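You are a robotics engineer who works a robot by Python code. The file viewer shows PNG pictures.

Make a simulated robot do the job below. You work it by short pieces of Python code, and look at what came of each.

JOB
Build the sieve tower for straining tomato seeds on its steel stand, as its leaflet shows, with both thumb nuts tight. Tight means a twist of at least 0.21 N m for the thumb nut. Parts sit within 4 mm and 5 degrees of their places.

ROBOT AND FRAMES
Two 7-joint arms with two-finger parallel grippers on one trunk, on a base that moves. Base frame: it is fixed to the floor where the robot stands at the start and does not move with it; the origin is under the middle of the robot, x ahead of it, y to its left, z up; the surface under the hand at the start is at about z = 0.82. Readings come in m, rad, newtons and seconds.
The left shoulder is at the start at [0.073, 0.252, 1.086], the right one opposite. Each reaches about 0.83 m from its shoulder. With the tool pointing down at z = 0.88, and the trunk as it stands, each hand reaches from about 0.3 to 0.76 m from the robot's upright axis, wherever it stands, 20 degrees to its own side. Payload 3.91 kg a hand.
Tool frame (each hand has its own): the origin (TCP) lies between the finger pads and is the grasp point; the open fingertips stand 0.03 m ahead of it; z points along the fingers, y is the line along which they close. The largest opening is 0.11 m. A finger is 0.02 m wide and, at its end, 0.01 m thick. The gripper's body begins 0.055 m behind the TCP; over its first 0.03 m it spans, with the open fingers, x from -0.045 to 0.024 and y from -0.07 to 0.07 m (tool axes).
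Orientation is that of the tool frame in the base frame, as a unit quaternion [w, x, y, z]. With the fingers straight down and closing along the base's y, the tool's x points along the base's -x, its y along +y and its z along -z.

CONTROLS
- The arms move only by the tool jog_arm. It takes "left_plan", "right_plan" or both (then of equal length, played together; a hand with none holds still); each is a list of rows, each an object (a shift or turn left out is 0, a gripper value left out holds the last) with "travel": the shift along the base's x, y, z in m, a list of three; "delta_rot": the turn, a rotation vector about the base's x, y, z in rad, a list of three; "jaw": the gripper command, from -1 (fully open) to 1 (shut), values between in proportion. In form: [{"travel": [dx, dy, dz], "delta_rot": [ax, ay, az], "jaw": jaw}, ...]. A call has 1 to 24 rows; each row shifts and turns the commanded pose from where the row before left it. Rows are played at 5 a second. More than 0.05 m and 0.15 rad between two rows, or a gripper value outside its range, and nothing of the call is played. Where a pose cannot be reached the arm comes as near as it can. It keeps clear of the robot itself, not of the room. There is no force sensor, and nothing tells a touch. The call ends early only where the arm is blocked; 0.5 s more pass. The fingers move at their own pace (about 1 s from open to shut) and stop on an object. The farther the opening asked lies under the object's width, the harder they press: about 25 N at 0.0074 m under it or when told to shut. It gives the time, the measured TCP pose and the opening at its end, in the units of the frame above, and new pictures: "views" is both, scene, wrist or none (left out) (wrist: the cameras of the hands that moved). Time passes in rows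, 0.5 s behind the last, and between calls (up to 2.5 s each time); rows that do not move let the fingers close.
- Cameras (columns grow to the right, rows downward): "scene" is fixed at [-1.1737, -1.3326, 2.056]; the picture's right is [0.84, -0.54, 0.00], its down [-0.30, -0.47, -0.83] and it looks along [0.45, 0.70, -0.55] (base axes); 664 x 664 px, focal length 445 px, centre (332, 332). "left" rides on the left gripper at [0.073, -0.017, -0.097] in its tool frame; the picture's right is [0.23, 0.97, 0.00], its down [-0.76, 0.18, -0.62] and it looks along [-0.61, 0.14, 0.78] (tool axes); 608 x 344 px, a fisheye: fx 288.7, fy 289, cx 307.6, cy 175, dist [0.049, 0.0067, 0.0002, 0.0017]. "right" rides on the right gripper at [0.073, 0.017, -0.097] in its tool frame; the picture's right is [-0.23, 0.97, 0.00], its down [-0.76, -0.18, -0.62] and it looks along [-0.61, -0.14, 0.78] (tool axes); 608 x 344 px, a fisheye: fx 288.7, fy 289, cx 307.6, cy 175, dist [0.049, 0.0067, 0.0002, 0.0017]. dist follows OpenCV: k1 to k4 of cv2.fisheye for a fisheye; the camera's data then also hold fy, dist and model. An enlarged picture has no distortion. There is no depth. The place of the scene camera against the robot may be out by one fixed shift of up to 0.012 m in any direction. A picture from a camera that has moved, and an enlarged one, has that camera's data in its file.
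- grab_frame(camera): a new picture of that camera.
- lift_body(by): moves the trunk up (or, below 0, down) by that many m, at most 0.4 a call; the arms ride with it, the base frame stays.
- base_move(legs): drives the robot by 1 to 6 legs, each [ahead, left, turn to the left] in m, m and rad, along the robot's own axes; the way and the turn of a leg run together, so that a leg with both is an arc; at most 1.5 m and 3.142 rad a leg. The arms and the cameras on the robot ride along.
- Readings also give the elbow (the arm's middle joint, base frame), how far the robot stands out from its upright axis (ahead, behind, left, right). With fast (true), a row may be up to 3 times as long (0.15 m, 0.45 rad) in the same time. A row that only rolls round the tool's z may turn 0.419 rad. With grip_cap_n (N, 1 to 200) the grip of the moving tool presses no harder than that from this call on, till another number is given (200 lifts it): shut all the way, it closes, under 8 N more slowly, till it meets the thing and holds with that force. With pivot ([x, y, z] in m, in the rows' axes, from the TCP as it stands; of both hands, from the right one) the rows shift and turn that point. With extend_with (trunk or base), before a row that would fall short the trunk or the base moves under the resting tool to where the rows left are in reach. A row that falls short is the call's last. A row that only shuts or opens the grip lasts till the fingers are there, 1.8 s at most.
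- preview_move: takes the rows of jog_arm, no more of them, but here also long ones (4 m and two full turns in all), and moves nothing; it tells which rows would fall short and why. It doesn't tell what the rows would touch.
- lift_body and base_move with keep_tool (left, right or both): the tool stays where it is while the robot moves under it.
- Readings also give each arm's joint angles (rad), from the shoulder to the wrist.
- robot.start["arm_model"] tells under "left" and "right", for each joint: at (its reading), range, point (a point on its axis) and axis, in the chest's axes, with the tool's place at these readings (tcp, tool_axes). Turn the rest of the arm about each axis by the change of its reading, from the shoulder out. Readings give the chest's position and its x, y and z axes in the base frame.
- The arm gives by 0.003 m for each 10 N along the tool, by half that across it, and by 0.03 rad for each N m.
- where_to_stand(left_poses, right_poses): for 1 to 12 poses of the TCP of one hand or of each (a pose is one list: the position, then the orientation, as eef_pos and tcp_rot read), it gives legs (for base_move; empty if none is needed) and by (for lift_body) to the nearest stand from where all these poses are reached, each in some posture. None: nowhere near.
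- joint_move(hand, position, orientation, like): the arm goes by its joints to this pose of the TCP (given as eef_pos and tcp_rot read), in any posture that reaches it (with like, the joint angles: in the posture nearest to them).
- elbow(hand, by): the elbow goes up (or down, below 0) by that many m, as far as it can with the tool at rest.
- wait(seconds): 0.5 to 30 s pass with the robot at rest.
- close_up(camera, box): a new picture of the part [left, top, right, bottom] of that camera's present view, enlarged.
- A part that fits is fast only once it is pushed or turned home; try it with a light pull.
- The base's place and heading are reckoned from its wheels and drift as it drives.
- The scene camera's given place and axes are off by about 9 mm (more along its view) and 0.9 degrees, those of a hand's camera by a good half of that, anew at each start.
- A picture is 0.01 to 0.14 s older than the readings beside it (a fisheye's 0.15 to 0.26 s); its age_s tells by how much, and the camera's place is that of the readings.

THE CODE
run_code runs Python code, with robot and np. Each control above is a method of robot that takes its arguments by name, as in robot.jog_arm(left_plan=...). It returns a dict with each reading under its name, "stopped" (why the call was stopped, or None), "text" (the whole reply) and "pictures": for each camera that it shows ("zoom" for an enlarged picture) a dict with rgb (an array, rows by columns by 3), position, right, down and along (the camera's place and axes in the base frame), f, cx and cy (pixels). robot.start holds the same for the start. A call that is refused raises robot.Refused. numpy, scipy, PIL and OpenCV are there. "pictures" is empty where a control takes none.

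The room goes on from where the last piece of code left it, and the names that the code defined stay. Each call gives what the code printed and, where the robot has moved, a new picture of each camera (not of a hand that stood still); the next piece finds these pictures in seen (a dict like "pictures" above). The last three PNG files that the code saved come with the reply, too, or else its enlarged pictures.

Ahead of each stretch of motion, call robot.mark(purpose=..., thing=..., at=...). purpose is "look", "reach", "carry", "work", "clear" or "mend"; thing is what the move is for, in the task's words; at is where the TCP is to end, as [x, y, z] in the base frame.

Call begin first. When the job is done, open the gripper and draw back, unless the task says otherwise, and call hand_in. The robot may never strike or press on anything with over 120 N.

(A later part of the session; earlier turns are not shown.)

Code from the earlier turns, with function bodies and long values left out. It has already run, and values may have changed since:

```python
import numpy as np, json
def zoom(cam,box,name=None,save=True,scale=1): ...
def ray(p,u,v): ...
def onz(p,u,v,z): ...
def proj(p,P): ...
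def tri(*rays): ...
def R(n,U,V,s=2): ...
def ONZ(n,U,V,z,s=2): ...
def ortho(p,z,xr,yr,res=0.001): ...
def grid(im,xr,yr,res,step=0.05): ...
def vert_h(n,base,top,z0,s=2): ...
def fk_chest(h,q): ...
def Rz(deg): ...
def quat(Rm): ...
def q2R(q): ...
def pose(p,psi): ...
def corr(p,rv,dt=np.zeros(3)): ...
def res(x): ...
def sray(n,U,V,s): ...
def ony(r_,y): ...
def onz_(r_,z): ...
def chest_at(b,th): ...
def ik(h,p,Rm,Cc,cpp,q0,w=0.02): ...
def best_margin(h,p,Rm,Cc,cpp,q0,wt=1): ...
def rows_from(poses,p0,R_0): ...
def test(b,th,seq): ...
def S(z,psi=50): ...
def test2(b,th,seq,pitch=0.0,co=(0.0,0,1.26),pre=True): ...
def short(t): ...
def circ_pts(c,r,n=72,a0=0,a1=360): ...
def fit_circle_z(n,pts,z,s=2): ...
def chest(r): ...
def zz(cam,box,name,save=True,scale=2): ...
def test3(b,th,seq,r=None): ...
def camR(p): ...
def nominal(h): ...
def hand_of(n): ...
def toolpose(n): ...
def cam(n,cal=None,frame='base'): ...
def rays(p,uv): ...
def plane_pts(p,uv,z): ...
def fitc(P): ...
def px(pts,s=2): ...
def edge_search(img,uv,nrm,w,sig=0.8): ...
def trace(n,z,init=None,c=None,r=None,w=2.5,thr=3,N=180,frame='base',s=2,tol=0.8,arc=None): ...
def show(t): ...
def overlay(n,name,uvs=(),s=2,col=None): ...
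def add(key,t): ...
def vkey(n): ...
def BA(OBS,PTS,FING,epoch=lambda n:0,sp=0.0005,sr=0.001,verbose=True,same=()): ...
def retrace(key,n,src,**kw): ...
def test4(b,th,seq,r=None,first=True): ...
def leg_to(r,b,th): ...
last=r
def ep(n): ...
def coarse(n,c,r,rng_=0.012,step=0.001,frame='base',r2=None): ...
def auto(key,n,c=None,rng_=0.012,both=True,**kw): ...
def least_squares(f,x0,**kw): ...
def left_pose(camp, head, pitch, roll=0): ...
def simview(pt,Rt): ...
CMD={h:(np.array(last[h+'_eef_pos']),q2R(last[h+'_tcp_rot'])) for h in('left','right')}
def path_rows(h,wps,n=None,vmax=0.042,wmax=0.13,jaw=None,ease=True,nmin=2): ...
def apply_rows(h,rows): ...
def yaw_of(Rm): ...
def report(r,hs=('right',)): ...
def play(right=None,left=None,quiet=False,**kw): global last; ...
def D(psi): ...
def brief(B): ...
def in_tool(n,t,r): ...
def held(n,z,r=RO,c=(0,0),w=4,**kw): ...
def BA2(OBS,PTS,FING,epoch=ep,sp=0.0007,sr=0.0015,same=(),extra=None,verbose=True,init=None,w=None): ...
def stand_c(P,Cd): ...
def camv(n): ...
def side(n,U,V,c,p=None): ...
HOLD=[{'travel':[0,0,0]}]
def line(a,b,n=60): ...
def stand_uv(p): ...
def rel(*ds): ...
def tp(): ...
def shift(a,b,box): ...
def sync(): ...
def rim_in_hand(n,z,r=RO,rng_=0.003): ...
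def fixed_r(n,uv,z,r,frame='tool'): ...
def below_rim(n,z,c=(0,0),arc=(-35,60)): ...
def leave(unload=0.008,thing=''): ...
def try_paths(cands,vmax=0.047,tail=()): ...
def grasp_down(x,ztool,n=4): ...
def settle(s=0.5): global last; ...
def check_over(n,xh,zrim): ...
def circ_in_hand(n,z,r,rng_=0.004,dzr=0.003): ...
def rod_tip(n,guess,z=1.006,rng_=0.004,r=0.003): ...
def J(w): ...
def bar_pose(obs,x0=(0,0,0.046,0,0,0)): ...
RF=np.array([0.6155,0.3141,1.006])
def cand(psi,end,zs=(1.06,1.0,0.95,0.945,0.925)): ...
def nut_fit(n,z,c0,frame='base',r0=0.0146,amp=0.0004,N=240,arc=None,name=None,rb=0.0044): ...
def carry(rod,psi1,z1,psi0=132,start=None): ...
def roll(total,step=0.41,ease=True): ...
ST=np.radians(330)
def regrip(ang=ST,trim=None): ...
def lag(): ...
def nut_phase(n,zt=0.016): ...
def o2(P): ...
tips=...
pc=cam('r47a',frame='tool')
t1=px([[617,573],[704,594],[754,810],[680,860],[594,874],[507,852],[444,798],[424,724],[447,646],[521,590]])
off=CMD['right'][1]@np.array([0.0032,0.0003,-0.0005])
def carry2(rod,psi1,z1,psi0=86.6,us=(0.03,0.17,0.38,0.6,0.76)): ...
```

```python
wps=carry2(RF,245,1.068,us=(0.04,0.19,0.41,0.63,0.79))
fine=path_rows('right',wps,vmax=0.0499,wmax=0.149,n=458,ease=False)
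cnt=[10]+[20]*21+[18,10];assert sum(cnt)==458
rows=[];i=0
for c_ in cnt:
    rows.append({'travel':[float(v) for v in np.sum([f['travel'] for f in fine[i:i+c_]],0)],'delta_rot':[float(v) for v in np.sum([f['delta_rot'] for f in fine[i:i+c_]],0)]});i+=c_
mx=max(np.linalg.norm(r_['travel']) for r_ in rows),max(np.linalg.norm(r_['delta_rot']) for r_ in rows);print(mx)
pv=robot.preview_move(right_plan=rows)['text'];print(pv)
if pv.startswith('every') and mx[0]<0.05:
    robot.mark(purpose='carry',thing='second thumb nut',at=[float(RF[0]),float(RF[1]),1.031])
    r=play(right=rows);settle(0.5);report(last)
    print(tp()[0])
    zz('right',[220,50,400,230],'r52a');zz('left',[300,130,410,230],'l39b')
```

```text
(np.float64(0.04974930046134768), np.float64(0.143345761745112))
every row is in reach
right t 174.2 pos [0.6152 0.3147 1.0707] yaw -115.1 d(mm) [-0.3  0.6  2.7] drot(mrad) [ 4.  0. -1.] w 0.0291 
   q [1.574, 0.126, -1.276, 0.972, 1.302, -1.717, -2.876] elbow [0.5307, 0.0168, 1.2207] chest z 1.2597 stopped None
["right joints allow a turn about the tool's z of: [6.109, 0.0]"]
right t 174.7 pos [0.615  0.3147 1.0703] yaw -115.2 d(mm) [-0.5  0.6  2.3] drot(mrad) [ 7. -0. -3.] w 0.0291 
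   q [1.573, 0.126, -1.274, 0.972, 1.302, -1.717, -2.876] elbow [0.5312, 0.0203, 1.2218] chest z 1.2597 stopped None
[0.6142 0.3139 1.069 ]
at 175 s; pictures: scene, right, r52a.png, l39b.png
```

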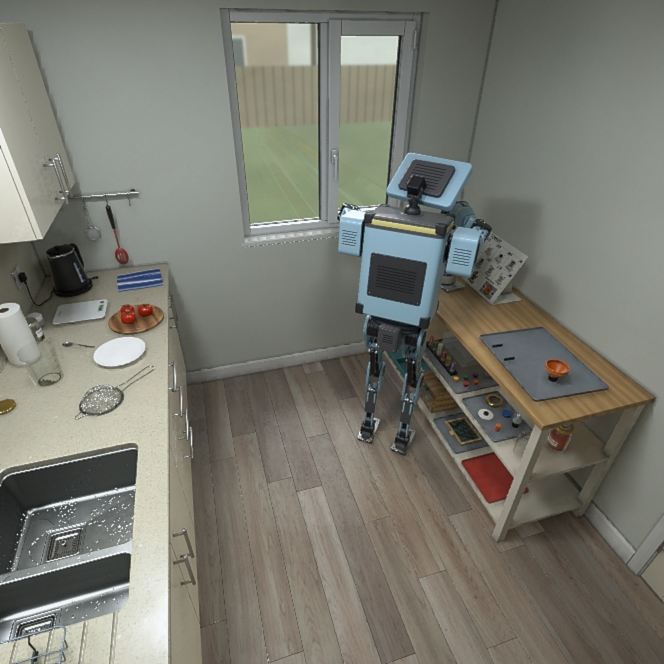

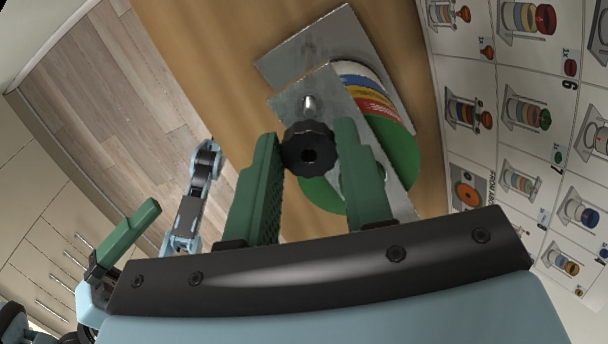

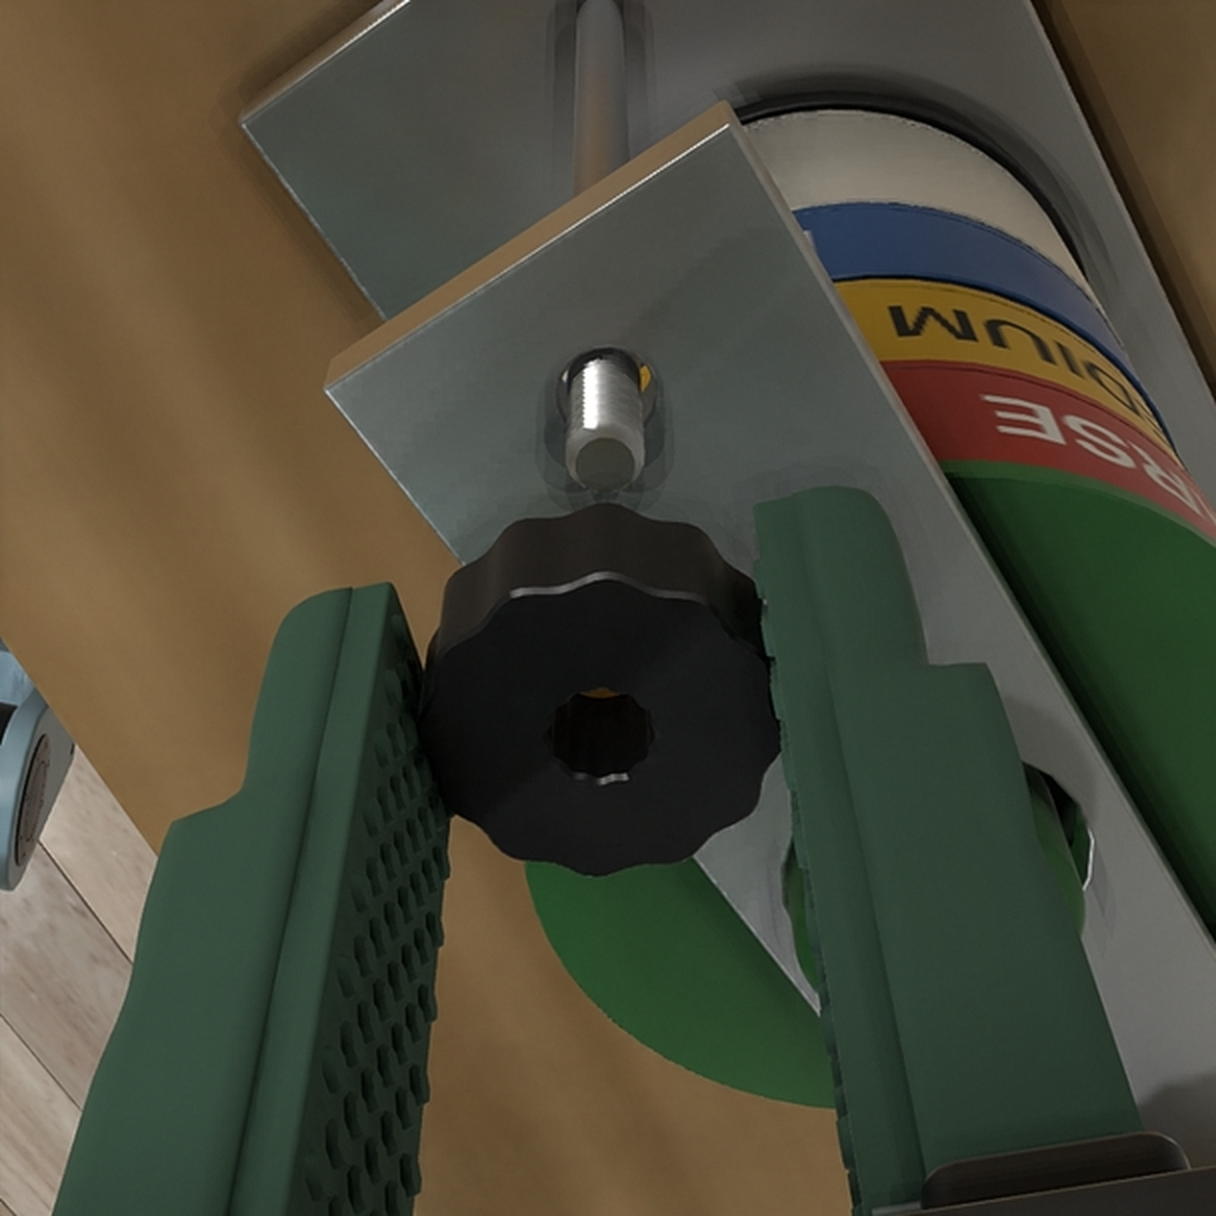

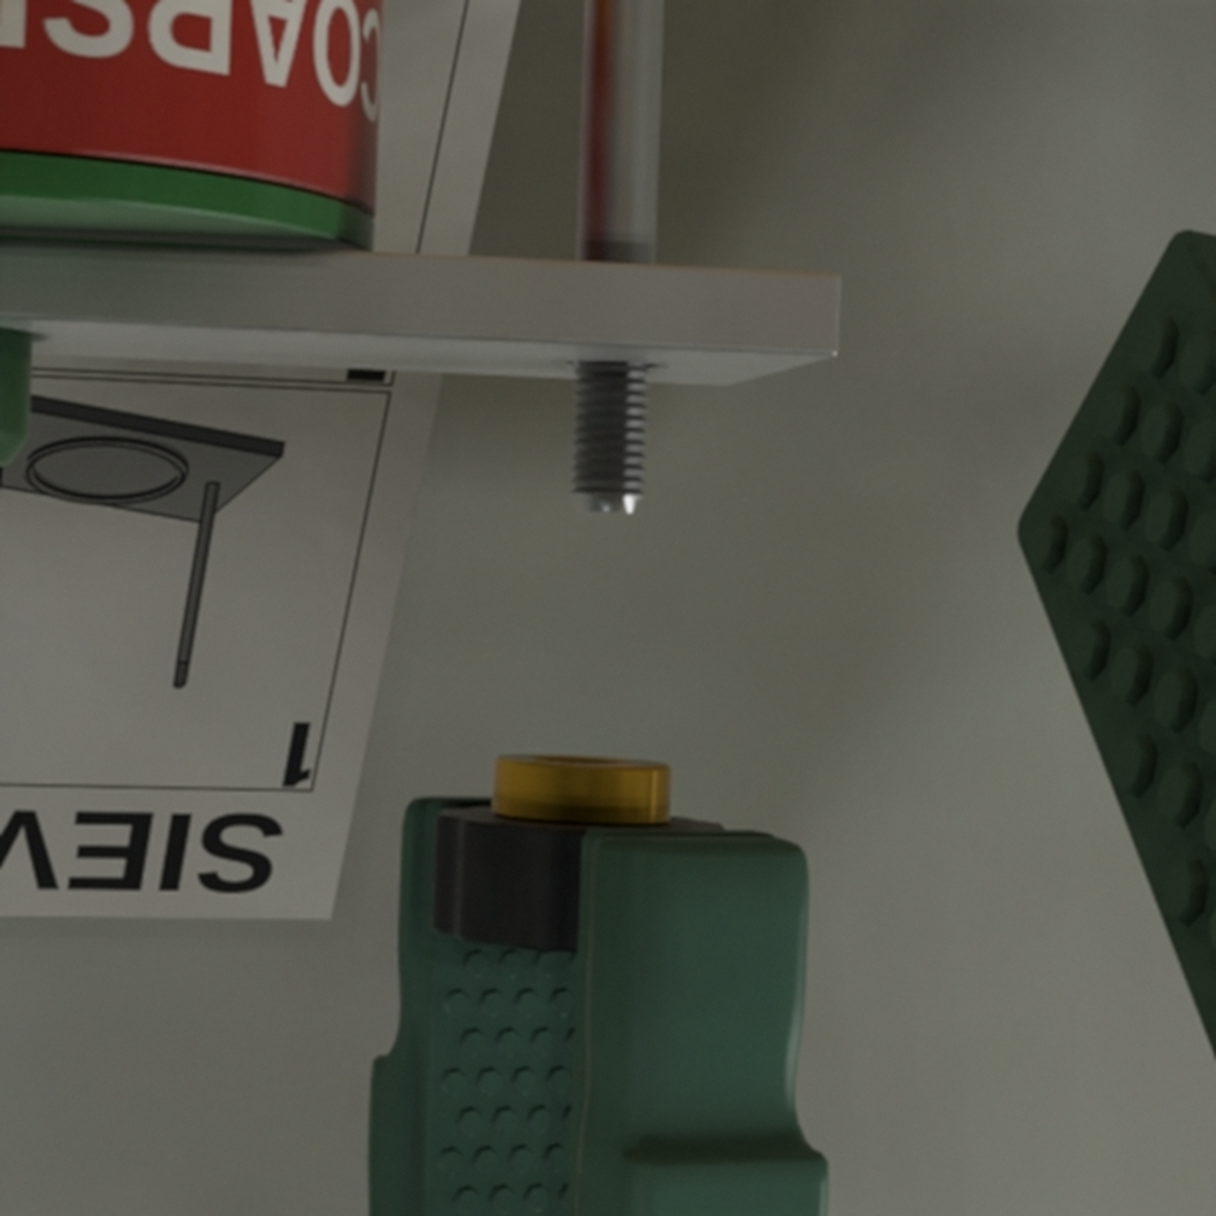

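```python
for nm,(U,V) in dict(rodtip=(607,515),rodbase=(612,365),rodlow=(624,10),bossbot=(583,762),bosstop=(581,818)).items():
    print(nm,(side('l39b',U,V,RF)*1000).round(1))
Rt,pt=toolpose('r52a');print(pt,yaw_of(Rt),Rt[:,2])
pc=cam('r52a',frame='tool')
for z in (0.0175,0.018): print('nut top',plane_pts(pc,px([[601,735]]),z)[0])
pb=cam('r52a')
for z in (1.006,1.007):
    P_=plane_pts(pb,px([[605.5,463]]),z)[0][0];print(P_,Rt.T@(P_-pt))
```

```text
rodtip [   2.  1007.8]
rodbase [  2.  992.5]
rodlow [  2.1 956.2]
bossbot [   0.4 1033.1]
bosstop [   0.3 1038.8]
[0.6142 0.3139 1.069 ] -115.15834150922227 [-0.0023  0.0052 -1.    ]
nut top [[-0.0011  0.0002  0.0175]]
nut top [[-0.0014  0.0002  0.018 ]]
[0.6154 0.3139 1.006 ] [0.0003 0.0014 0.063 ]
[0.6157 0.3143 1.007 ] [0.0008 0.0015 0.062 ]
at 175 s; pictures: none, as the robot has not moved
```

```python
p=sync();off=np.array([0.002,0.0016,0])
r=play(right=rel(off*0.6+[0,0,-0.008],off*0.4+[0,0,-0.010],[0,0,-0.0045])+HOLD*2)
zz('right',[220,50,400,230],'r53a');zz('left',[320,135,390,205],'l40b')
Rt,pt=toolpose('r53a');print(pt,pt-CMD['right'][0],Rt[:,2])
```

```text
right t 175.7 pos [0.6157 0.3172 1.0466] yaw -115.2 d(mm) [-0.5  1.7  0.1] drot(mrad) [ 6.  2. -3.] w 0.0291 
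   q [1.543, 0.117, -1.285, 0.946, 1.283, -1.682, -2.894] elbow [0.5316, 0.0217, 1.2071] chest z 1.2597 stopped None
["right joints allow a turn about the tool's z of: [6.109, 0.0]"]
[0.6169 0.3159 1.048 ] [0.0007 0.0004 0.0015] [ 0.0005  0.0044 -1.    ]
at 176 s; pictures: scene, right, r53a.png, l40b.png
```

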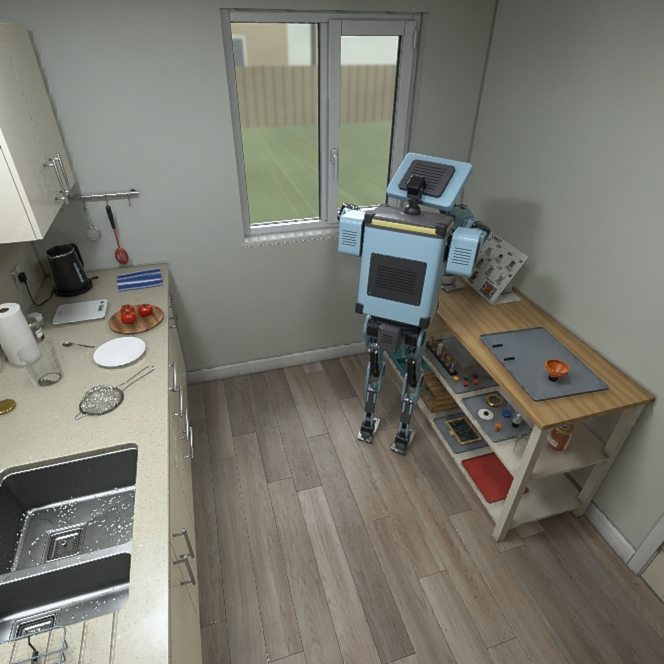

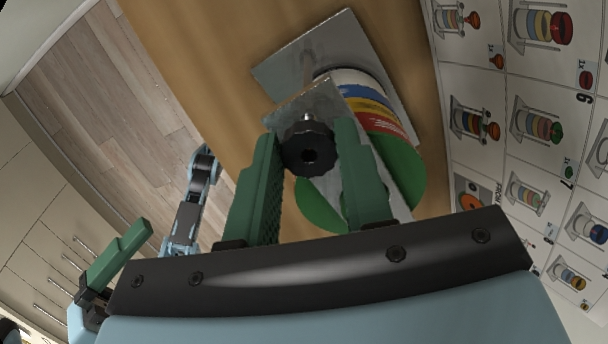

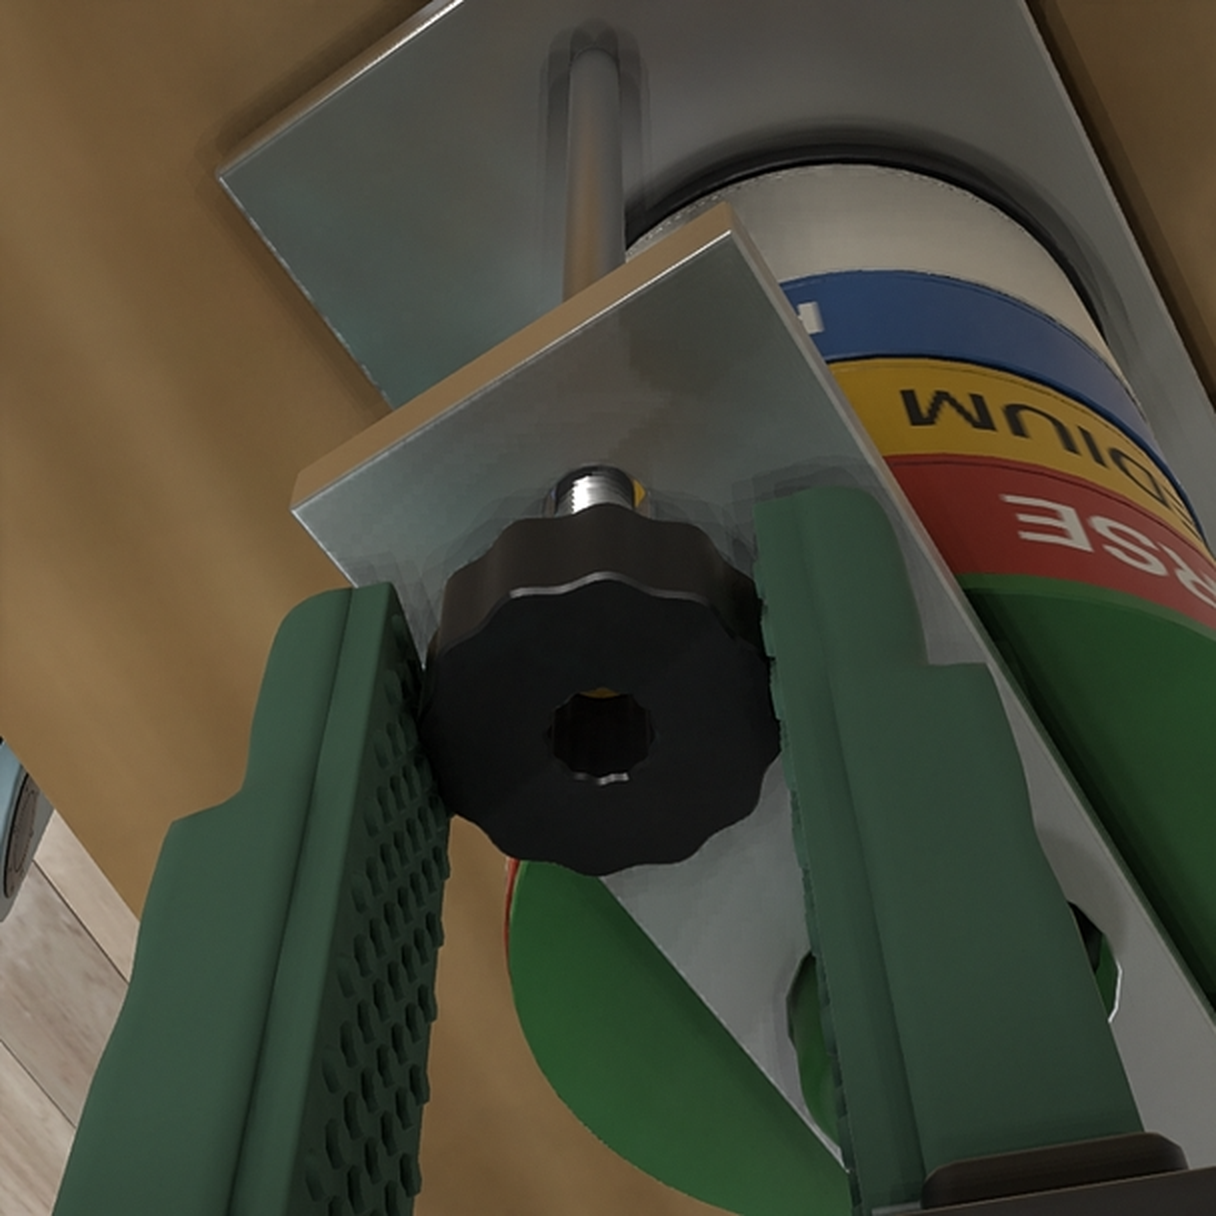

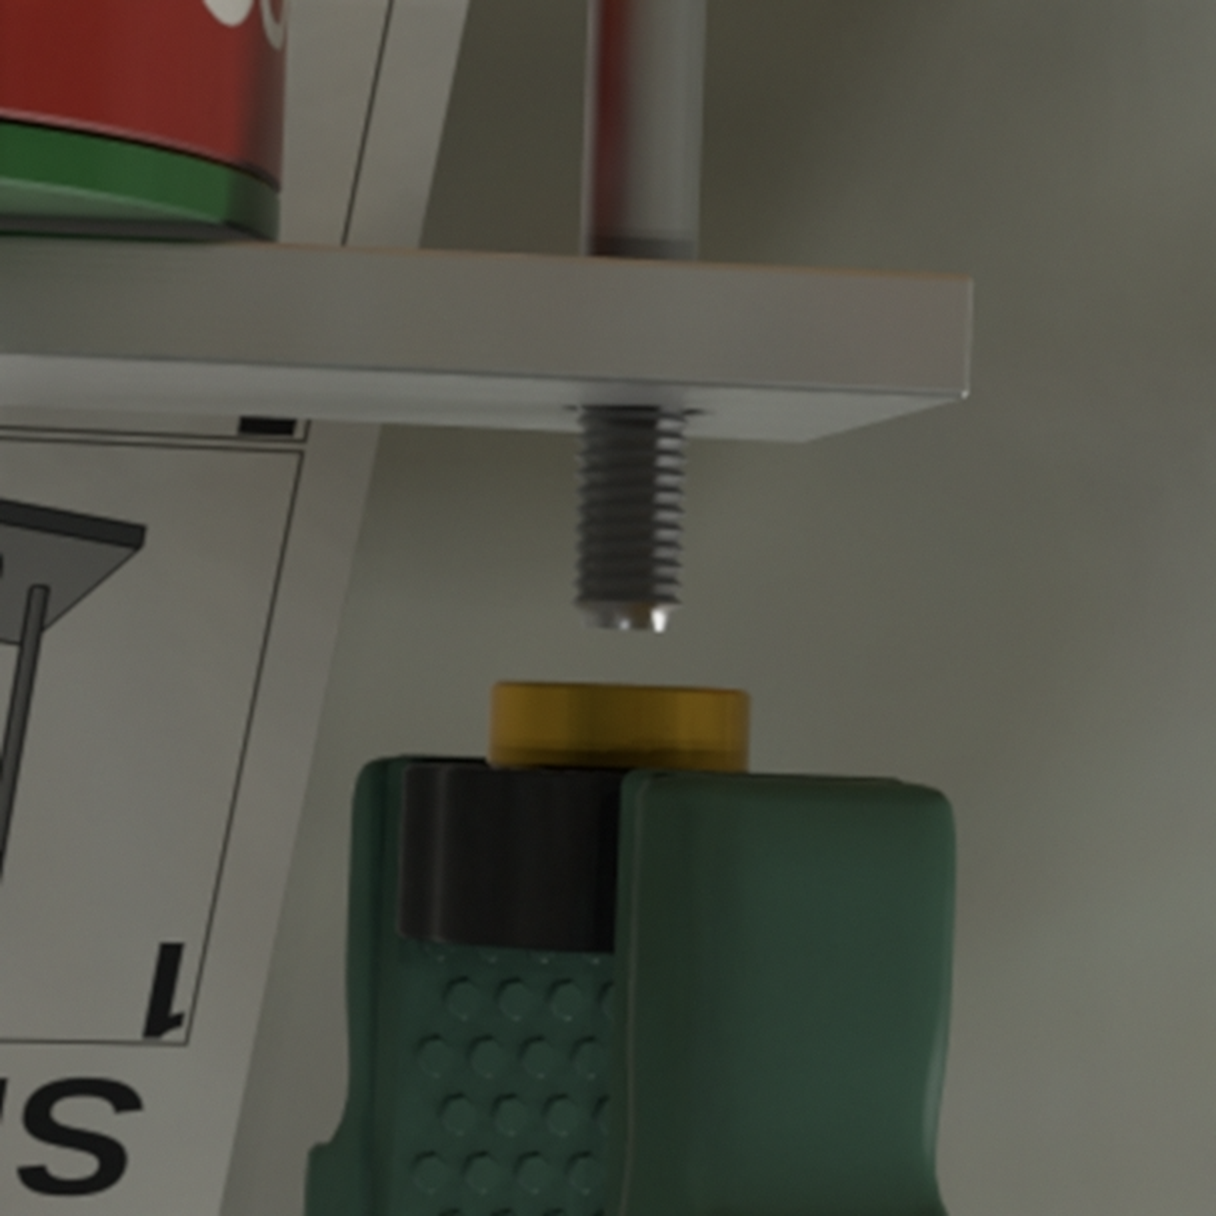

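```python
r=play(right=rel([0,0.0002,-0.003],[0,0,-0.003],[0,0,-0.005],[0,0,-0.0045],[0,0,-0.003])+HOLD*2)
zz('right',[220,50,400,230],'r54a');zz('left',[320,135,390,205],'l41b')
Rt,pt=toolpose('r54a');print(pt,pt-CMD['right'][0],Rt[:,2])
for a in (5.7,5.76): print(robot.preview_move(right_plan=roll(-a))['text'])
```

```text
right t 177.2 pos [0.6161 0.3168 1.0316] yaw -114.9 d(mm) [-0.1  1.1  3.6] drot(mrad) [5. 3. 2.] w 0.0291 
   q [1.518, 0.108, -1.29, 0.925, 1.269, -1.656, -2.906] elbow [0.5279, 0.0248, 1.2003] chest z 1.26 stopped None
["right joints allow a turn about the tool's z of: [6.109, 0.0]"]
[0.6165 0.3151 1.033 ] [ 0.0004 -0.0006  0.005 ] [-0.0032  0.0056 -1.    ]
every row is in reach
every row is in reach
at 177 s; pictures: scene, right, r54a.png, l41b.png
```

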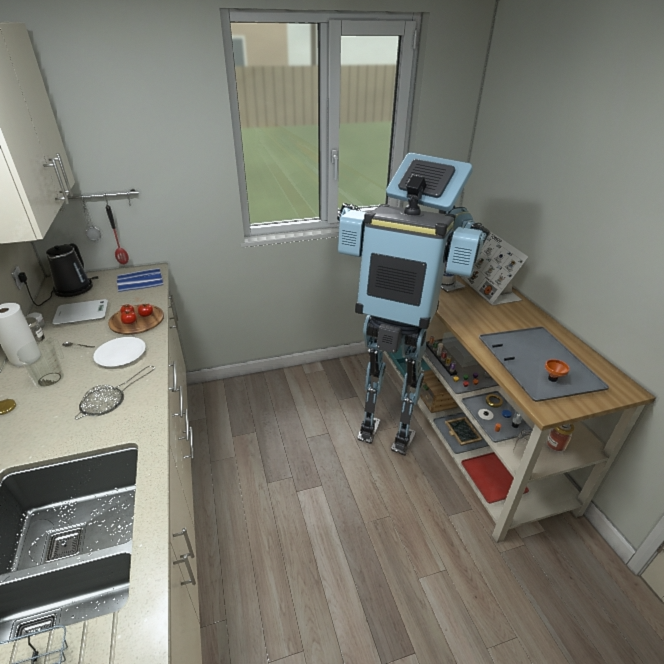

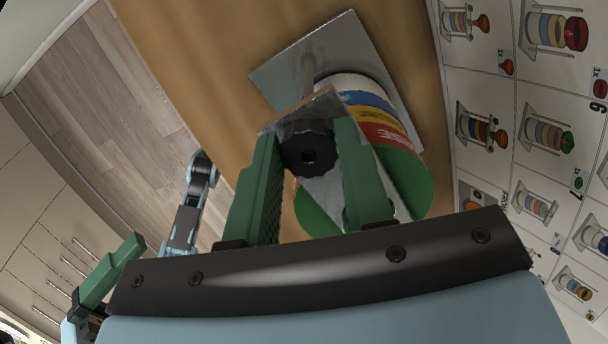

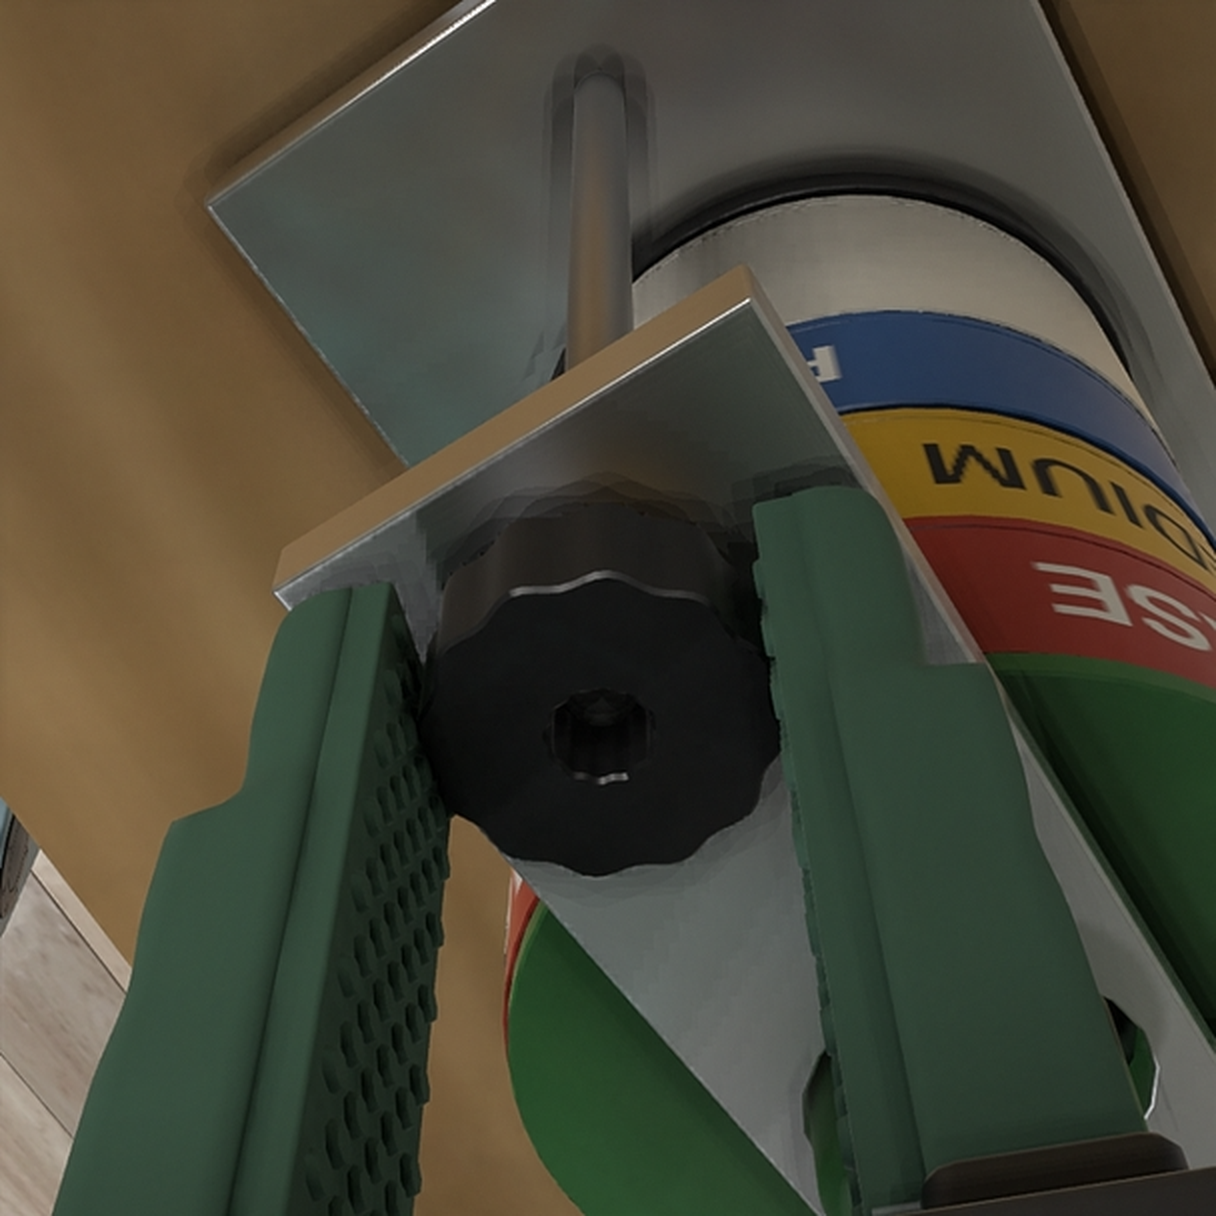

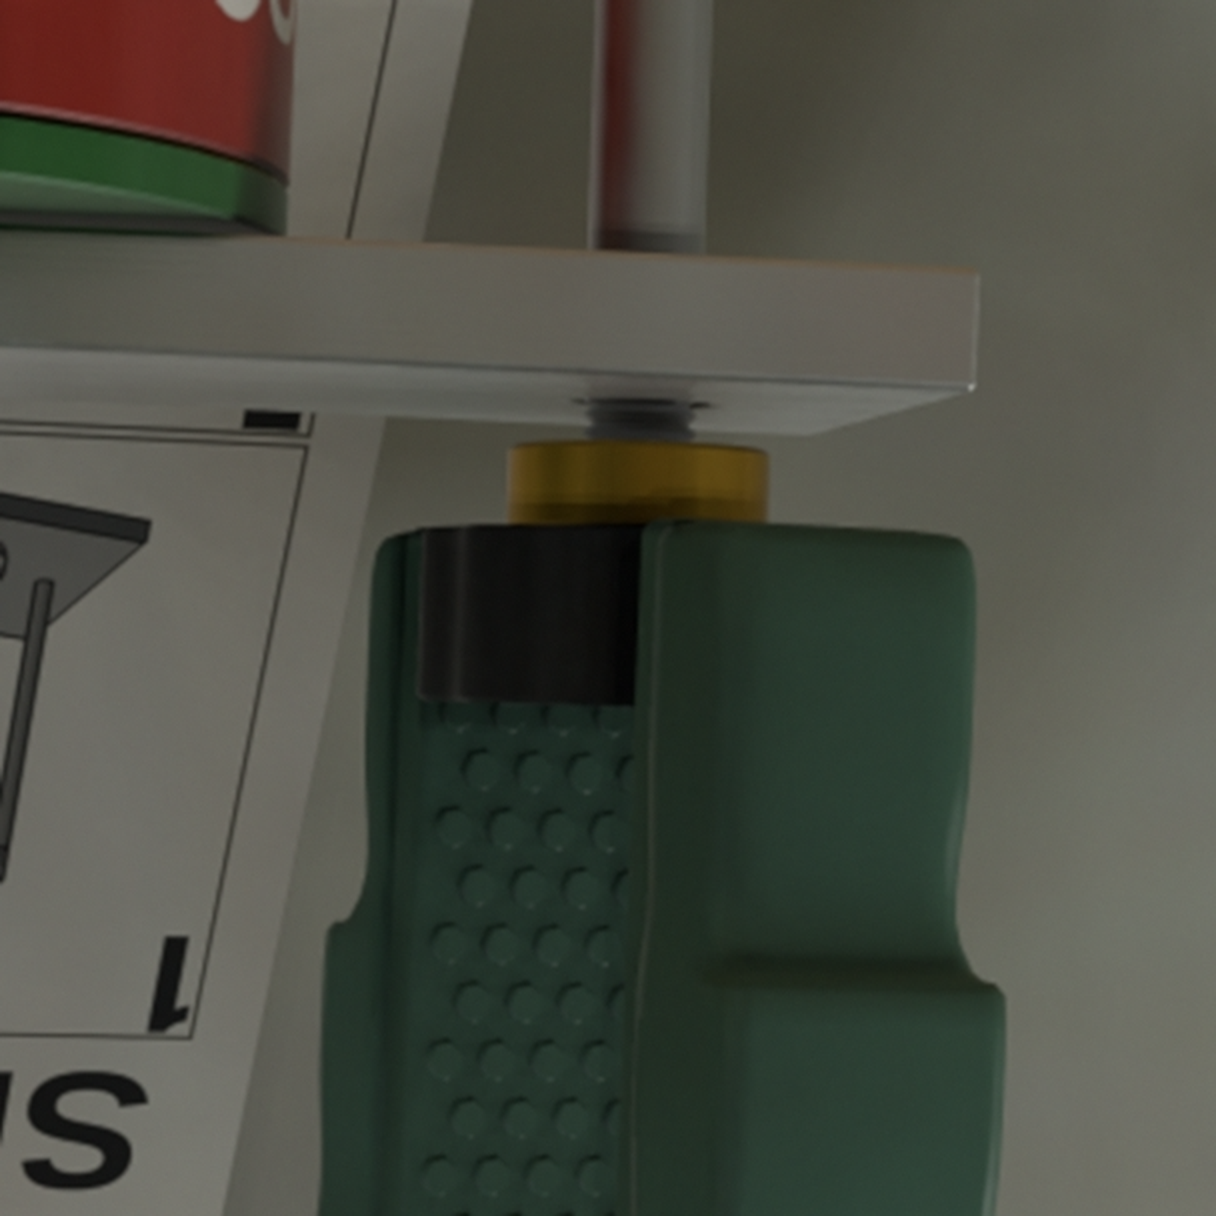

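```python
rows=[{'travel':[-0.0004,-0.0008,0],'delta_rot':[0,0,-0.14]}]+roll(-(ST-0.34),ease=False)+[{'delta_rot':[0,0,-0.2]}]
pv=robot.preview_move(right_plan=rows)['text'];print(len(rows),pv)
if pv.startswith('every'):
    robot.mark(purpose='work',thing='second thumb nut',at=[0.616,0.314,1.030])
    r=play(right=rows+HOLD*2);TURN2=330
    zz('right',[220,50,400,230],'r55a');zz('left',[320,135,390,205],'l42b')
    p,Rt=tp();print(p,p-CMD['right'][0],Rt[:,2],lag())
```

```text
16 every row is in reach
right t 180.9 pos [0.6151 0.317  1.031 ] yaw -84.9 d(mm) [-0.7  2.1  3. ] drot(mrad) [6. 3. 2.] w 0.0291 
   q [1.299, -0.023, -0.738, 0.939, 0.703, -1.89, 2.702] elbow [0.494, 0.0427, 1.145] chest z 1.2597 stopped None
["right joints allow a turn about the tool's z of: [0.349, -5.76]"]
[0.6143 0.3153 1.0302] [-0.0015  0.0005  0.0022] [-0.0032  0.0049 -1.    ] (np.float64(1.8), np.float64(0.4), 0.0291, 2.702)
at 181 s; pictures: scene, right, r55a.png, l42b.png
```

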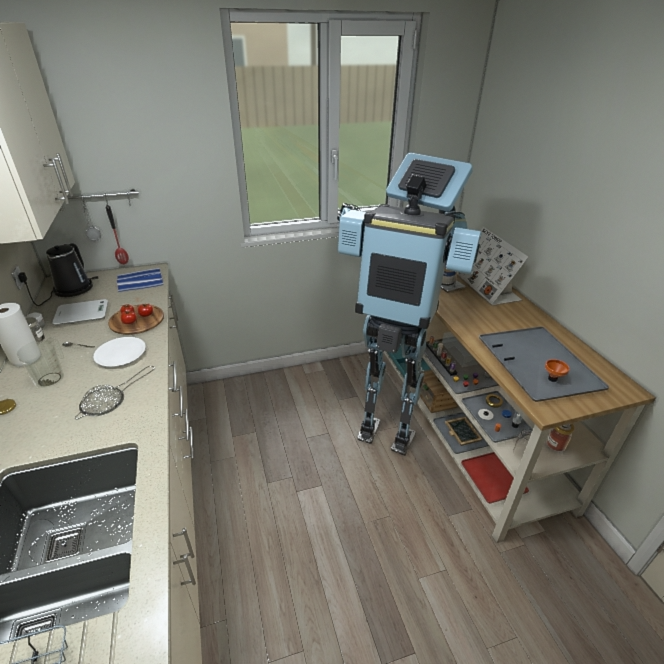

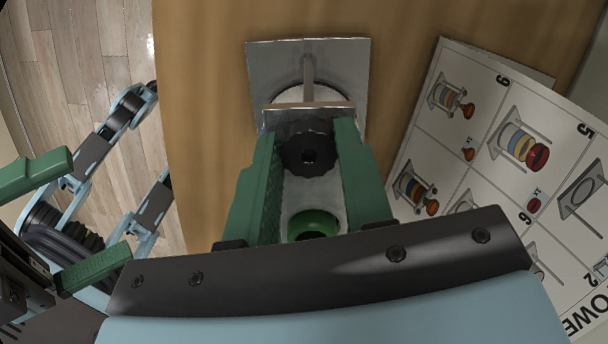

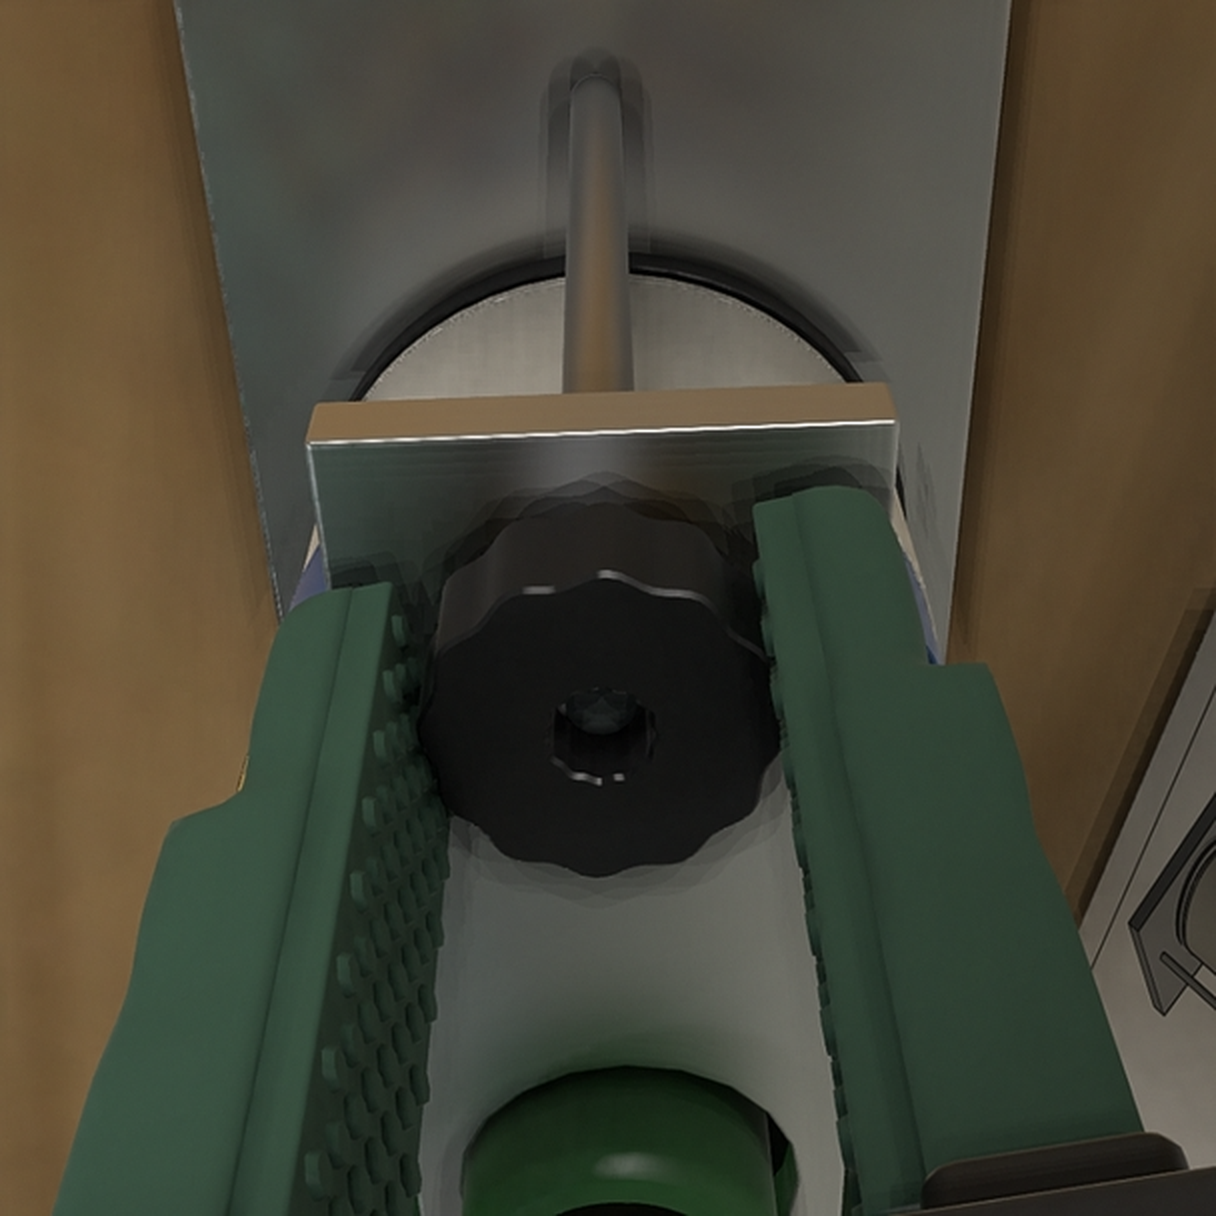

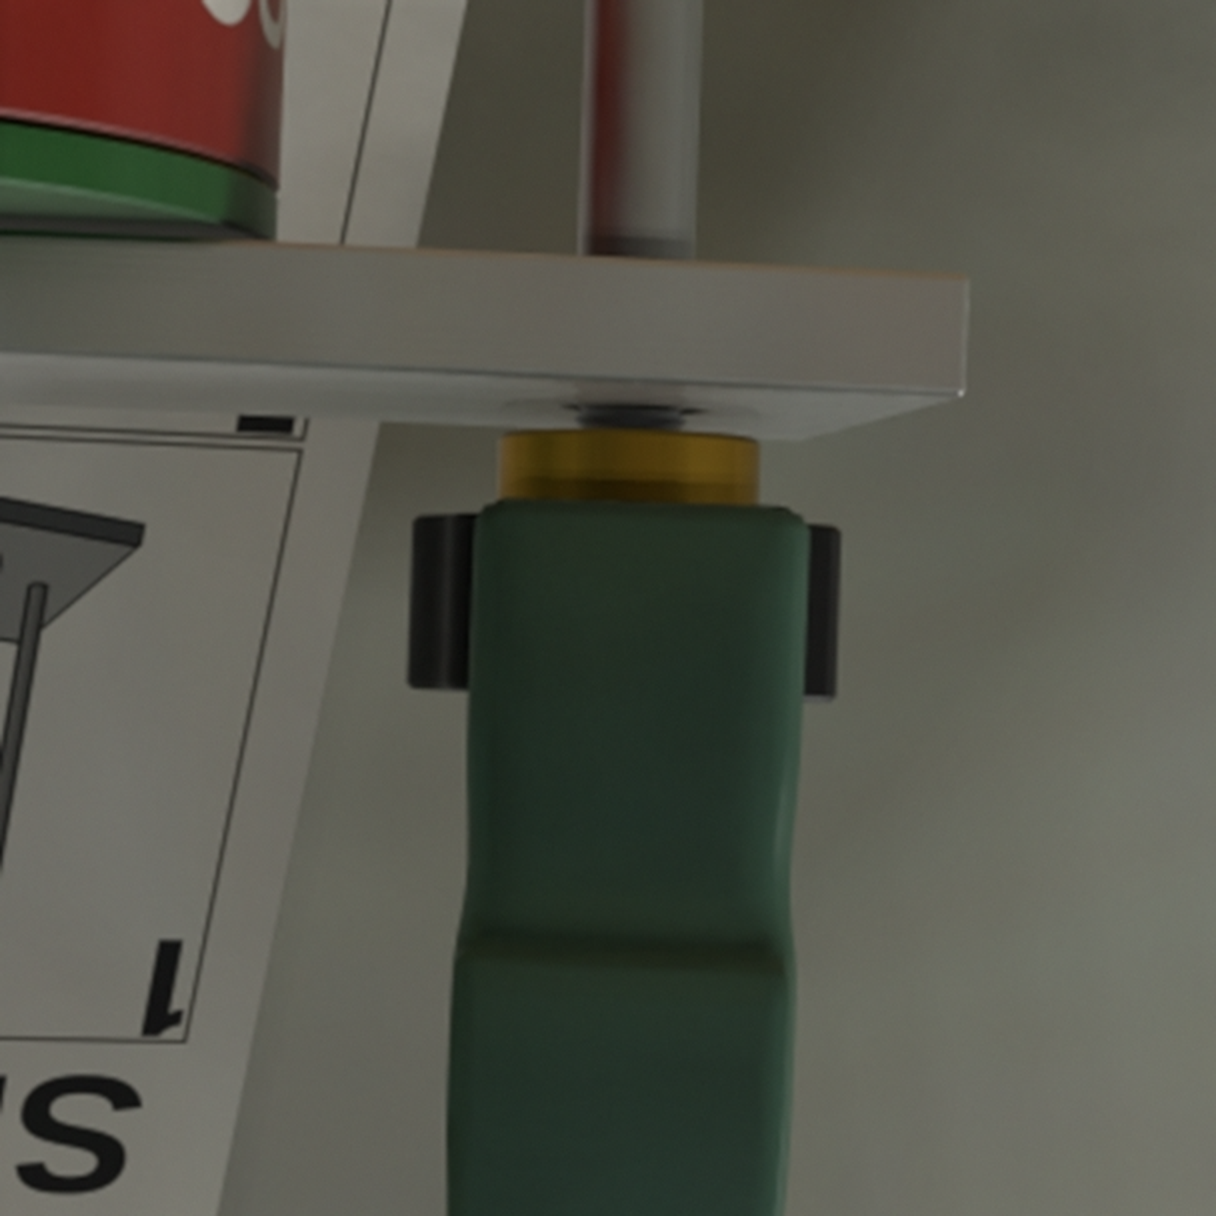

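```python
rows=[{'jaw':J(0.042)}]+roll(ST)
pv=robot.preview_move(right_plan=rows)['text'];print(len(rows),pv)
if pv.startswith('every'):
    robot.mark(purpose='work',thing='second thumb nut',at=[0.616,0.314,1.028])
    r=play(right=rows+HOLD)
    zz('right',[220,50,400,230],'r56a');zz('left',[320,135,390,205],'l43b')
    p,Rt=tp();print(p,p-CMD['right'][0],Rt[:,2])
```

```text
16 every row is in reach
right t 184.8 pos [0.617  0.3158 1.0291] yaw -114.7 d(mm) [1.2 0.9 1.1] drot(mrad) [0. 0. 6.] w 0.042 
   q [1.515, 0.112, -1.299, 0.93, 1.269, -1.655, -2.909] elbow [0.5262, 0.0243, 1.2027] chest z 1.26 stopped None
["right joints allow a turn about the tool's z of: [6.109, 0.0]"]
[0.6175 0.3146 1.0283] [ 0.0017 -0.0003  0.0003] [-0.0013  0.0002 -1.    ]
at 185 s; pictures: scene, right, r56a.png, l43b.png
```

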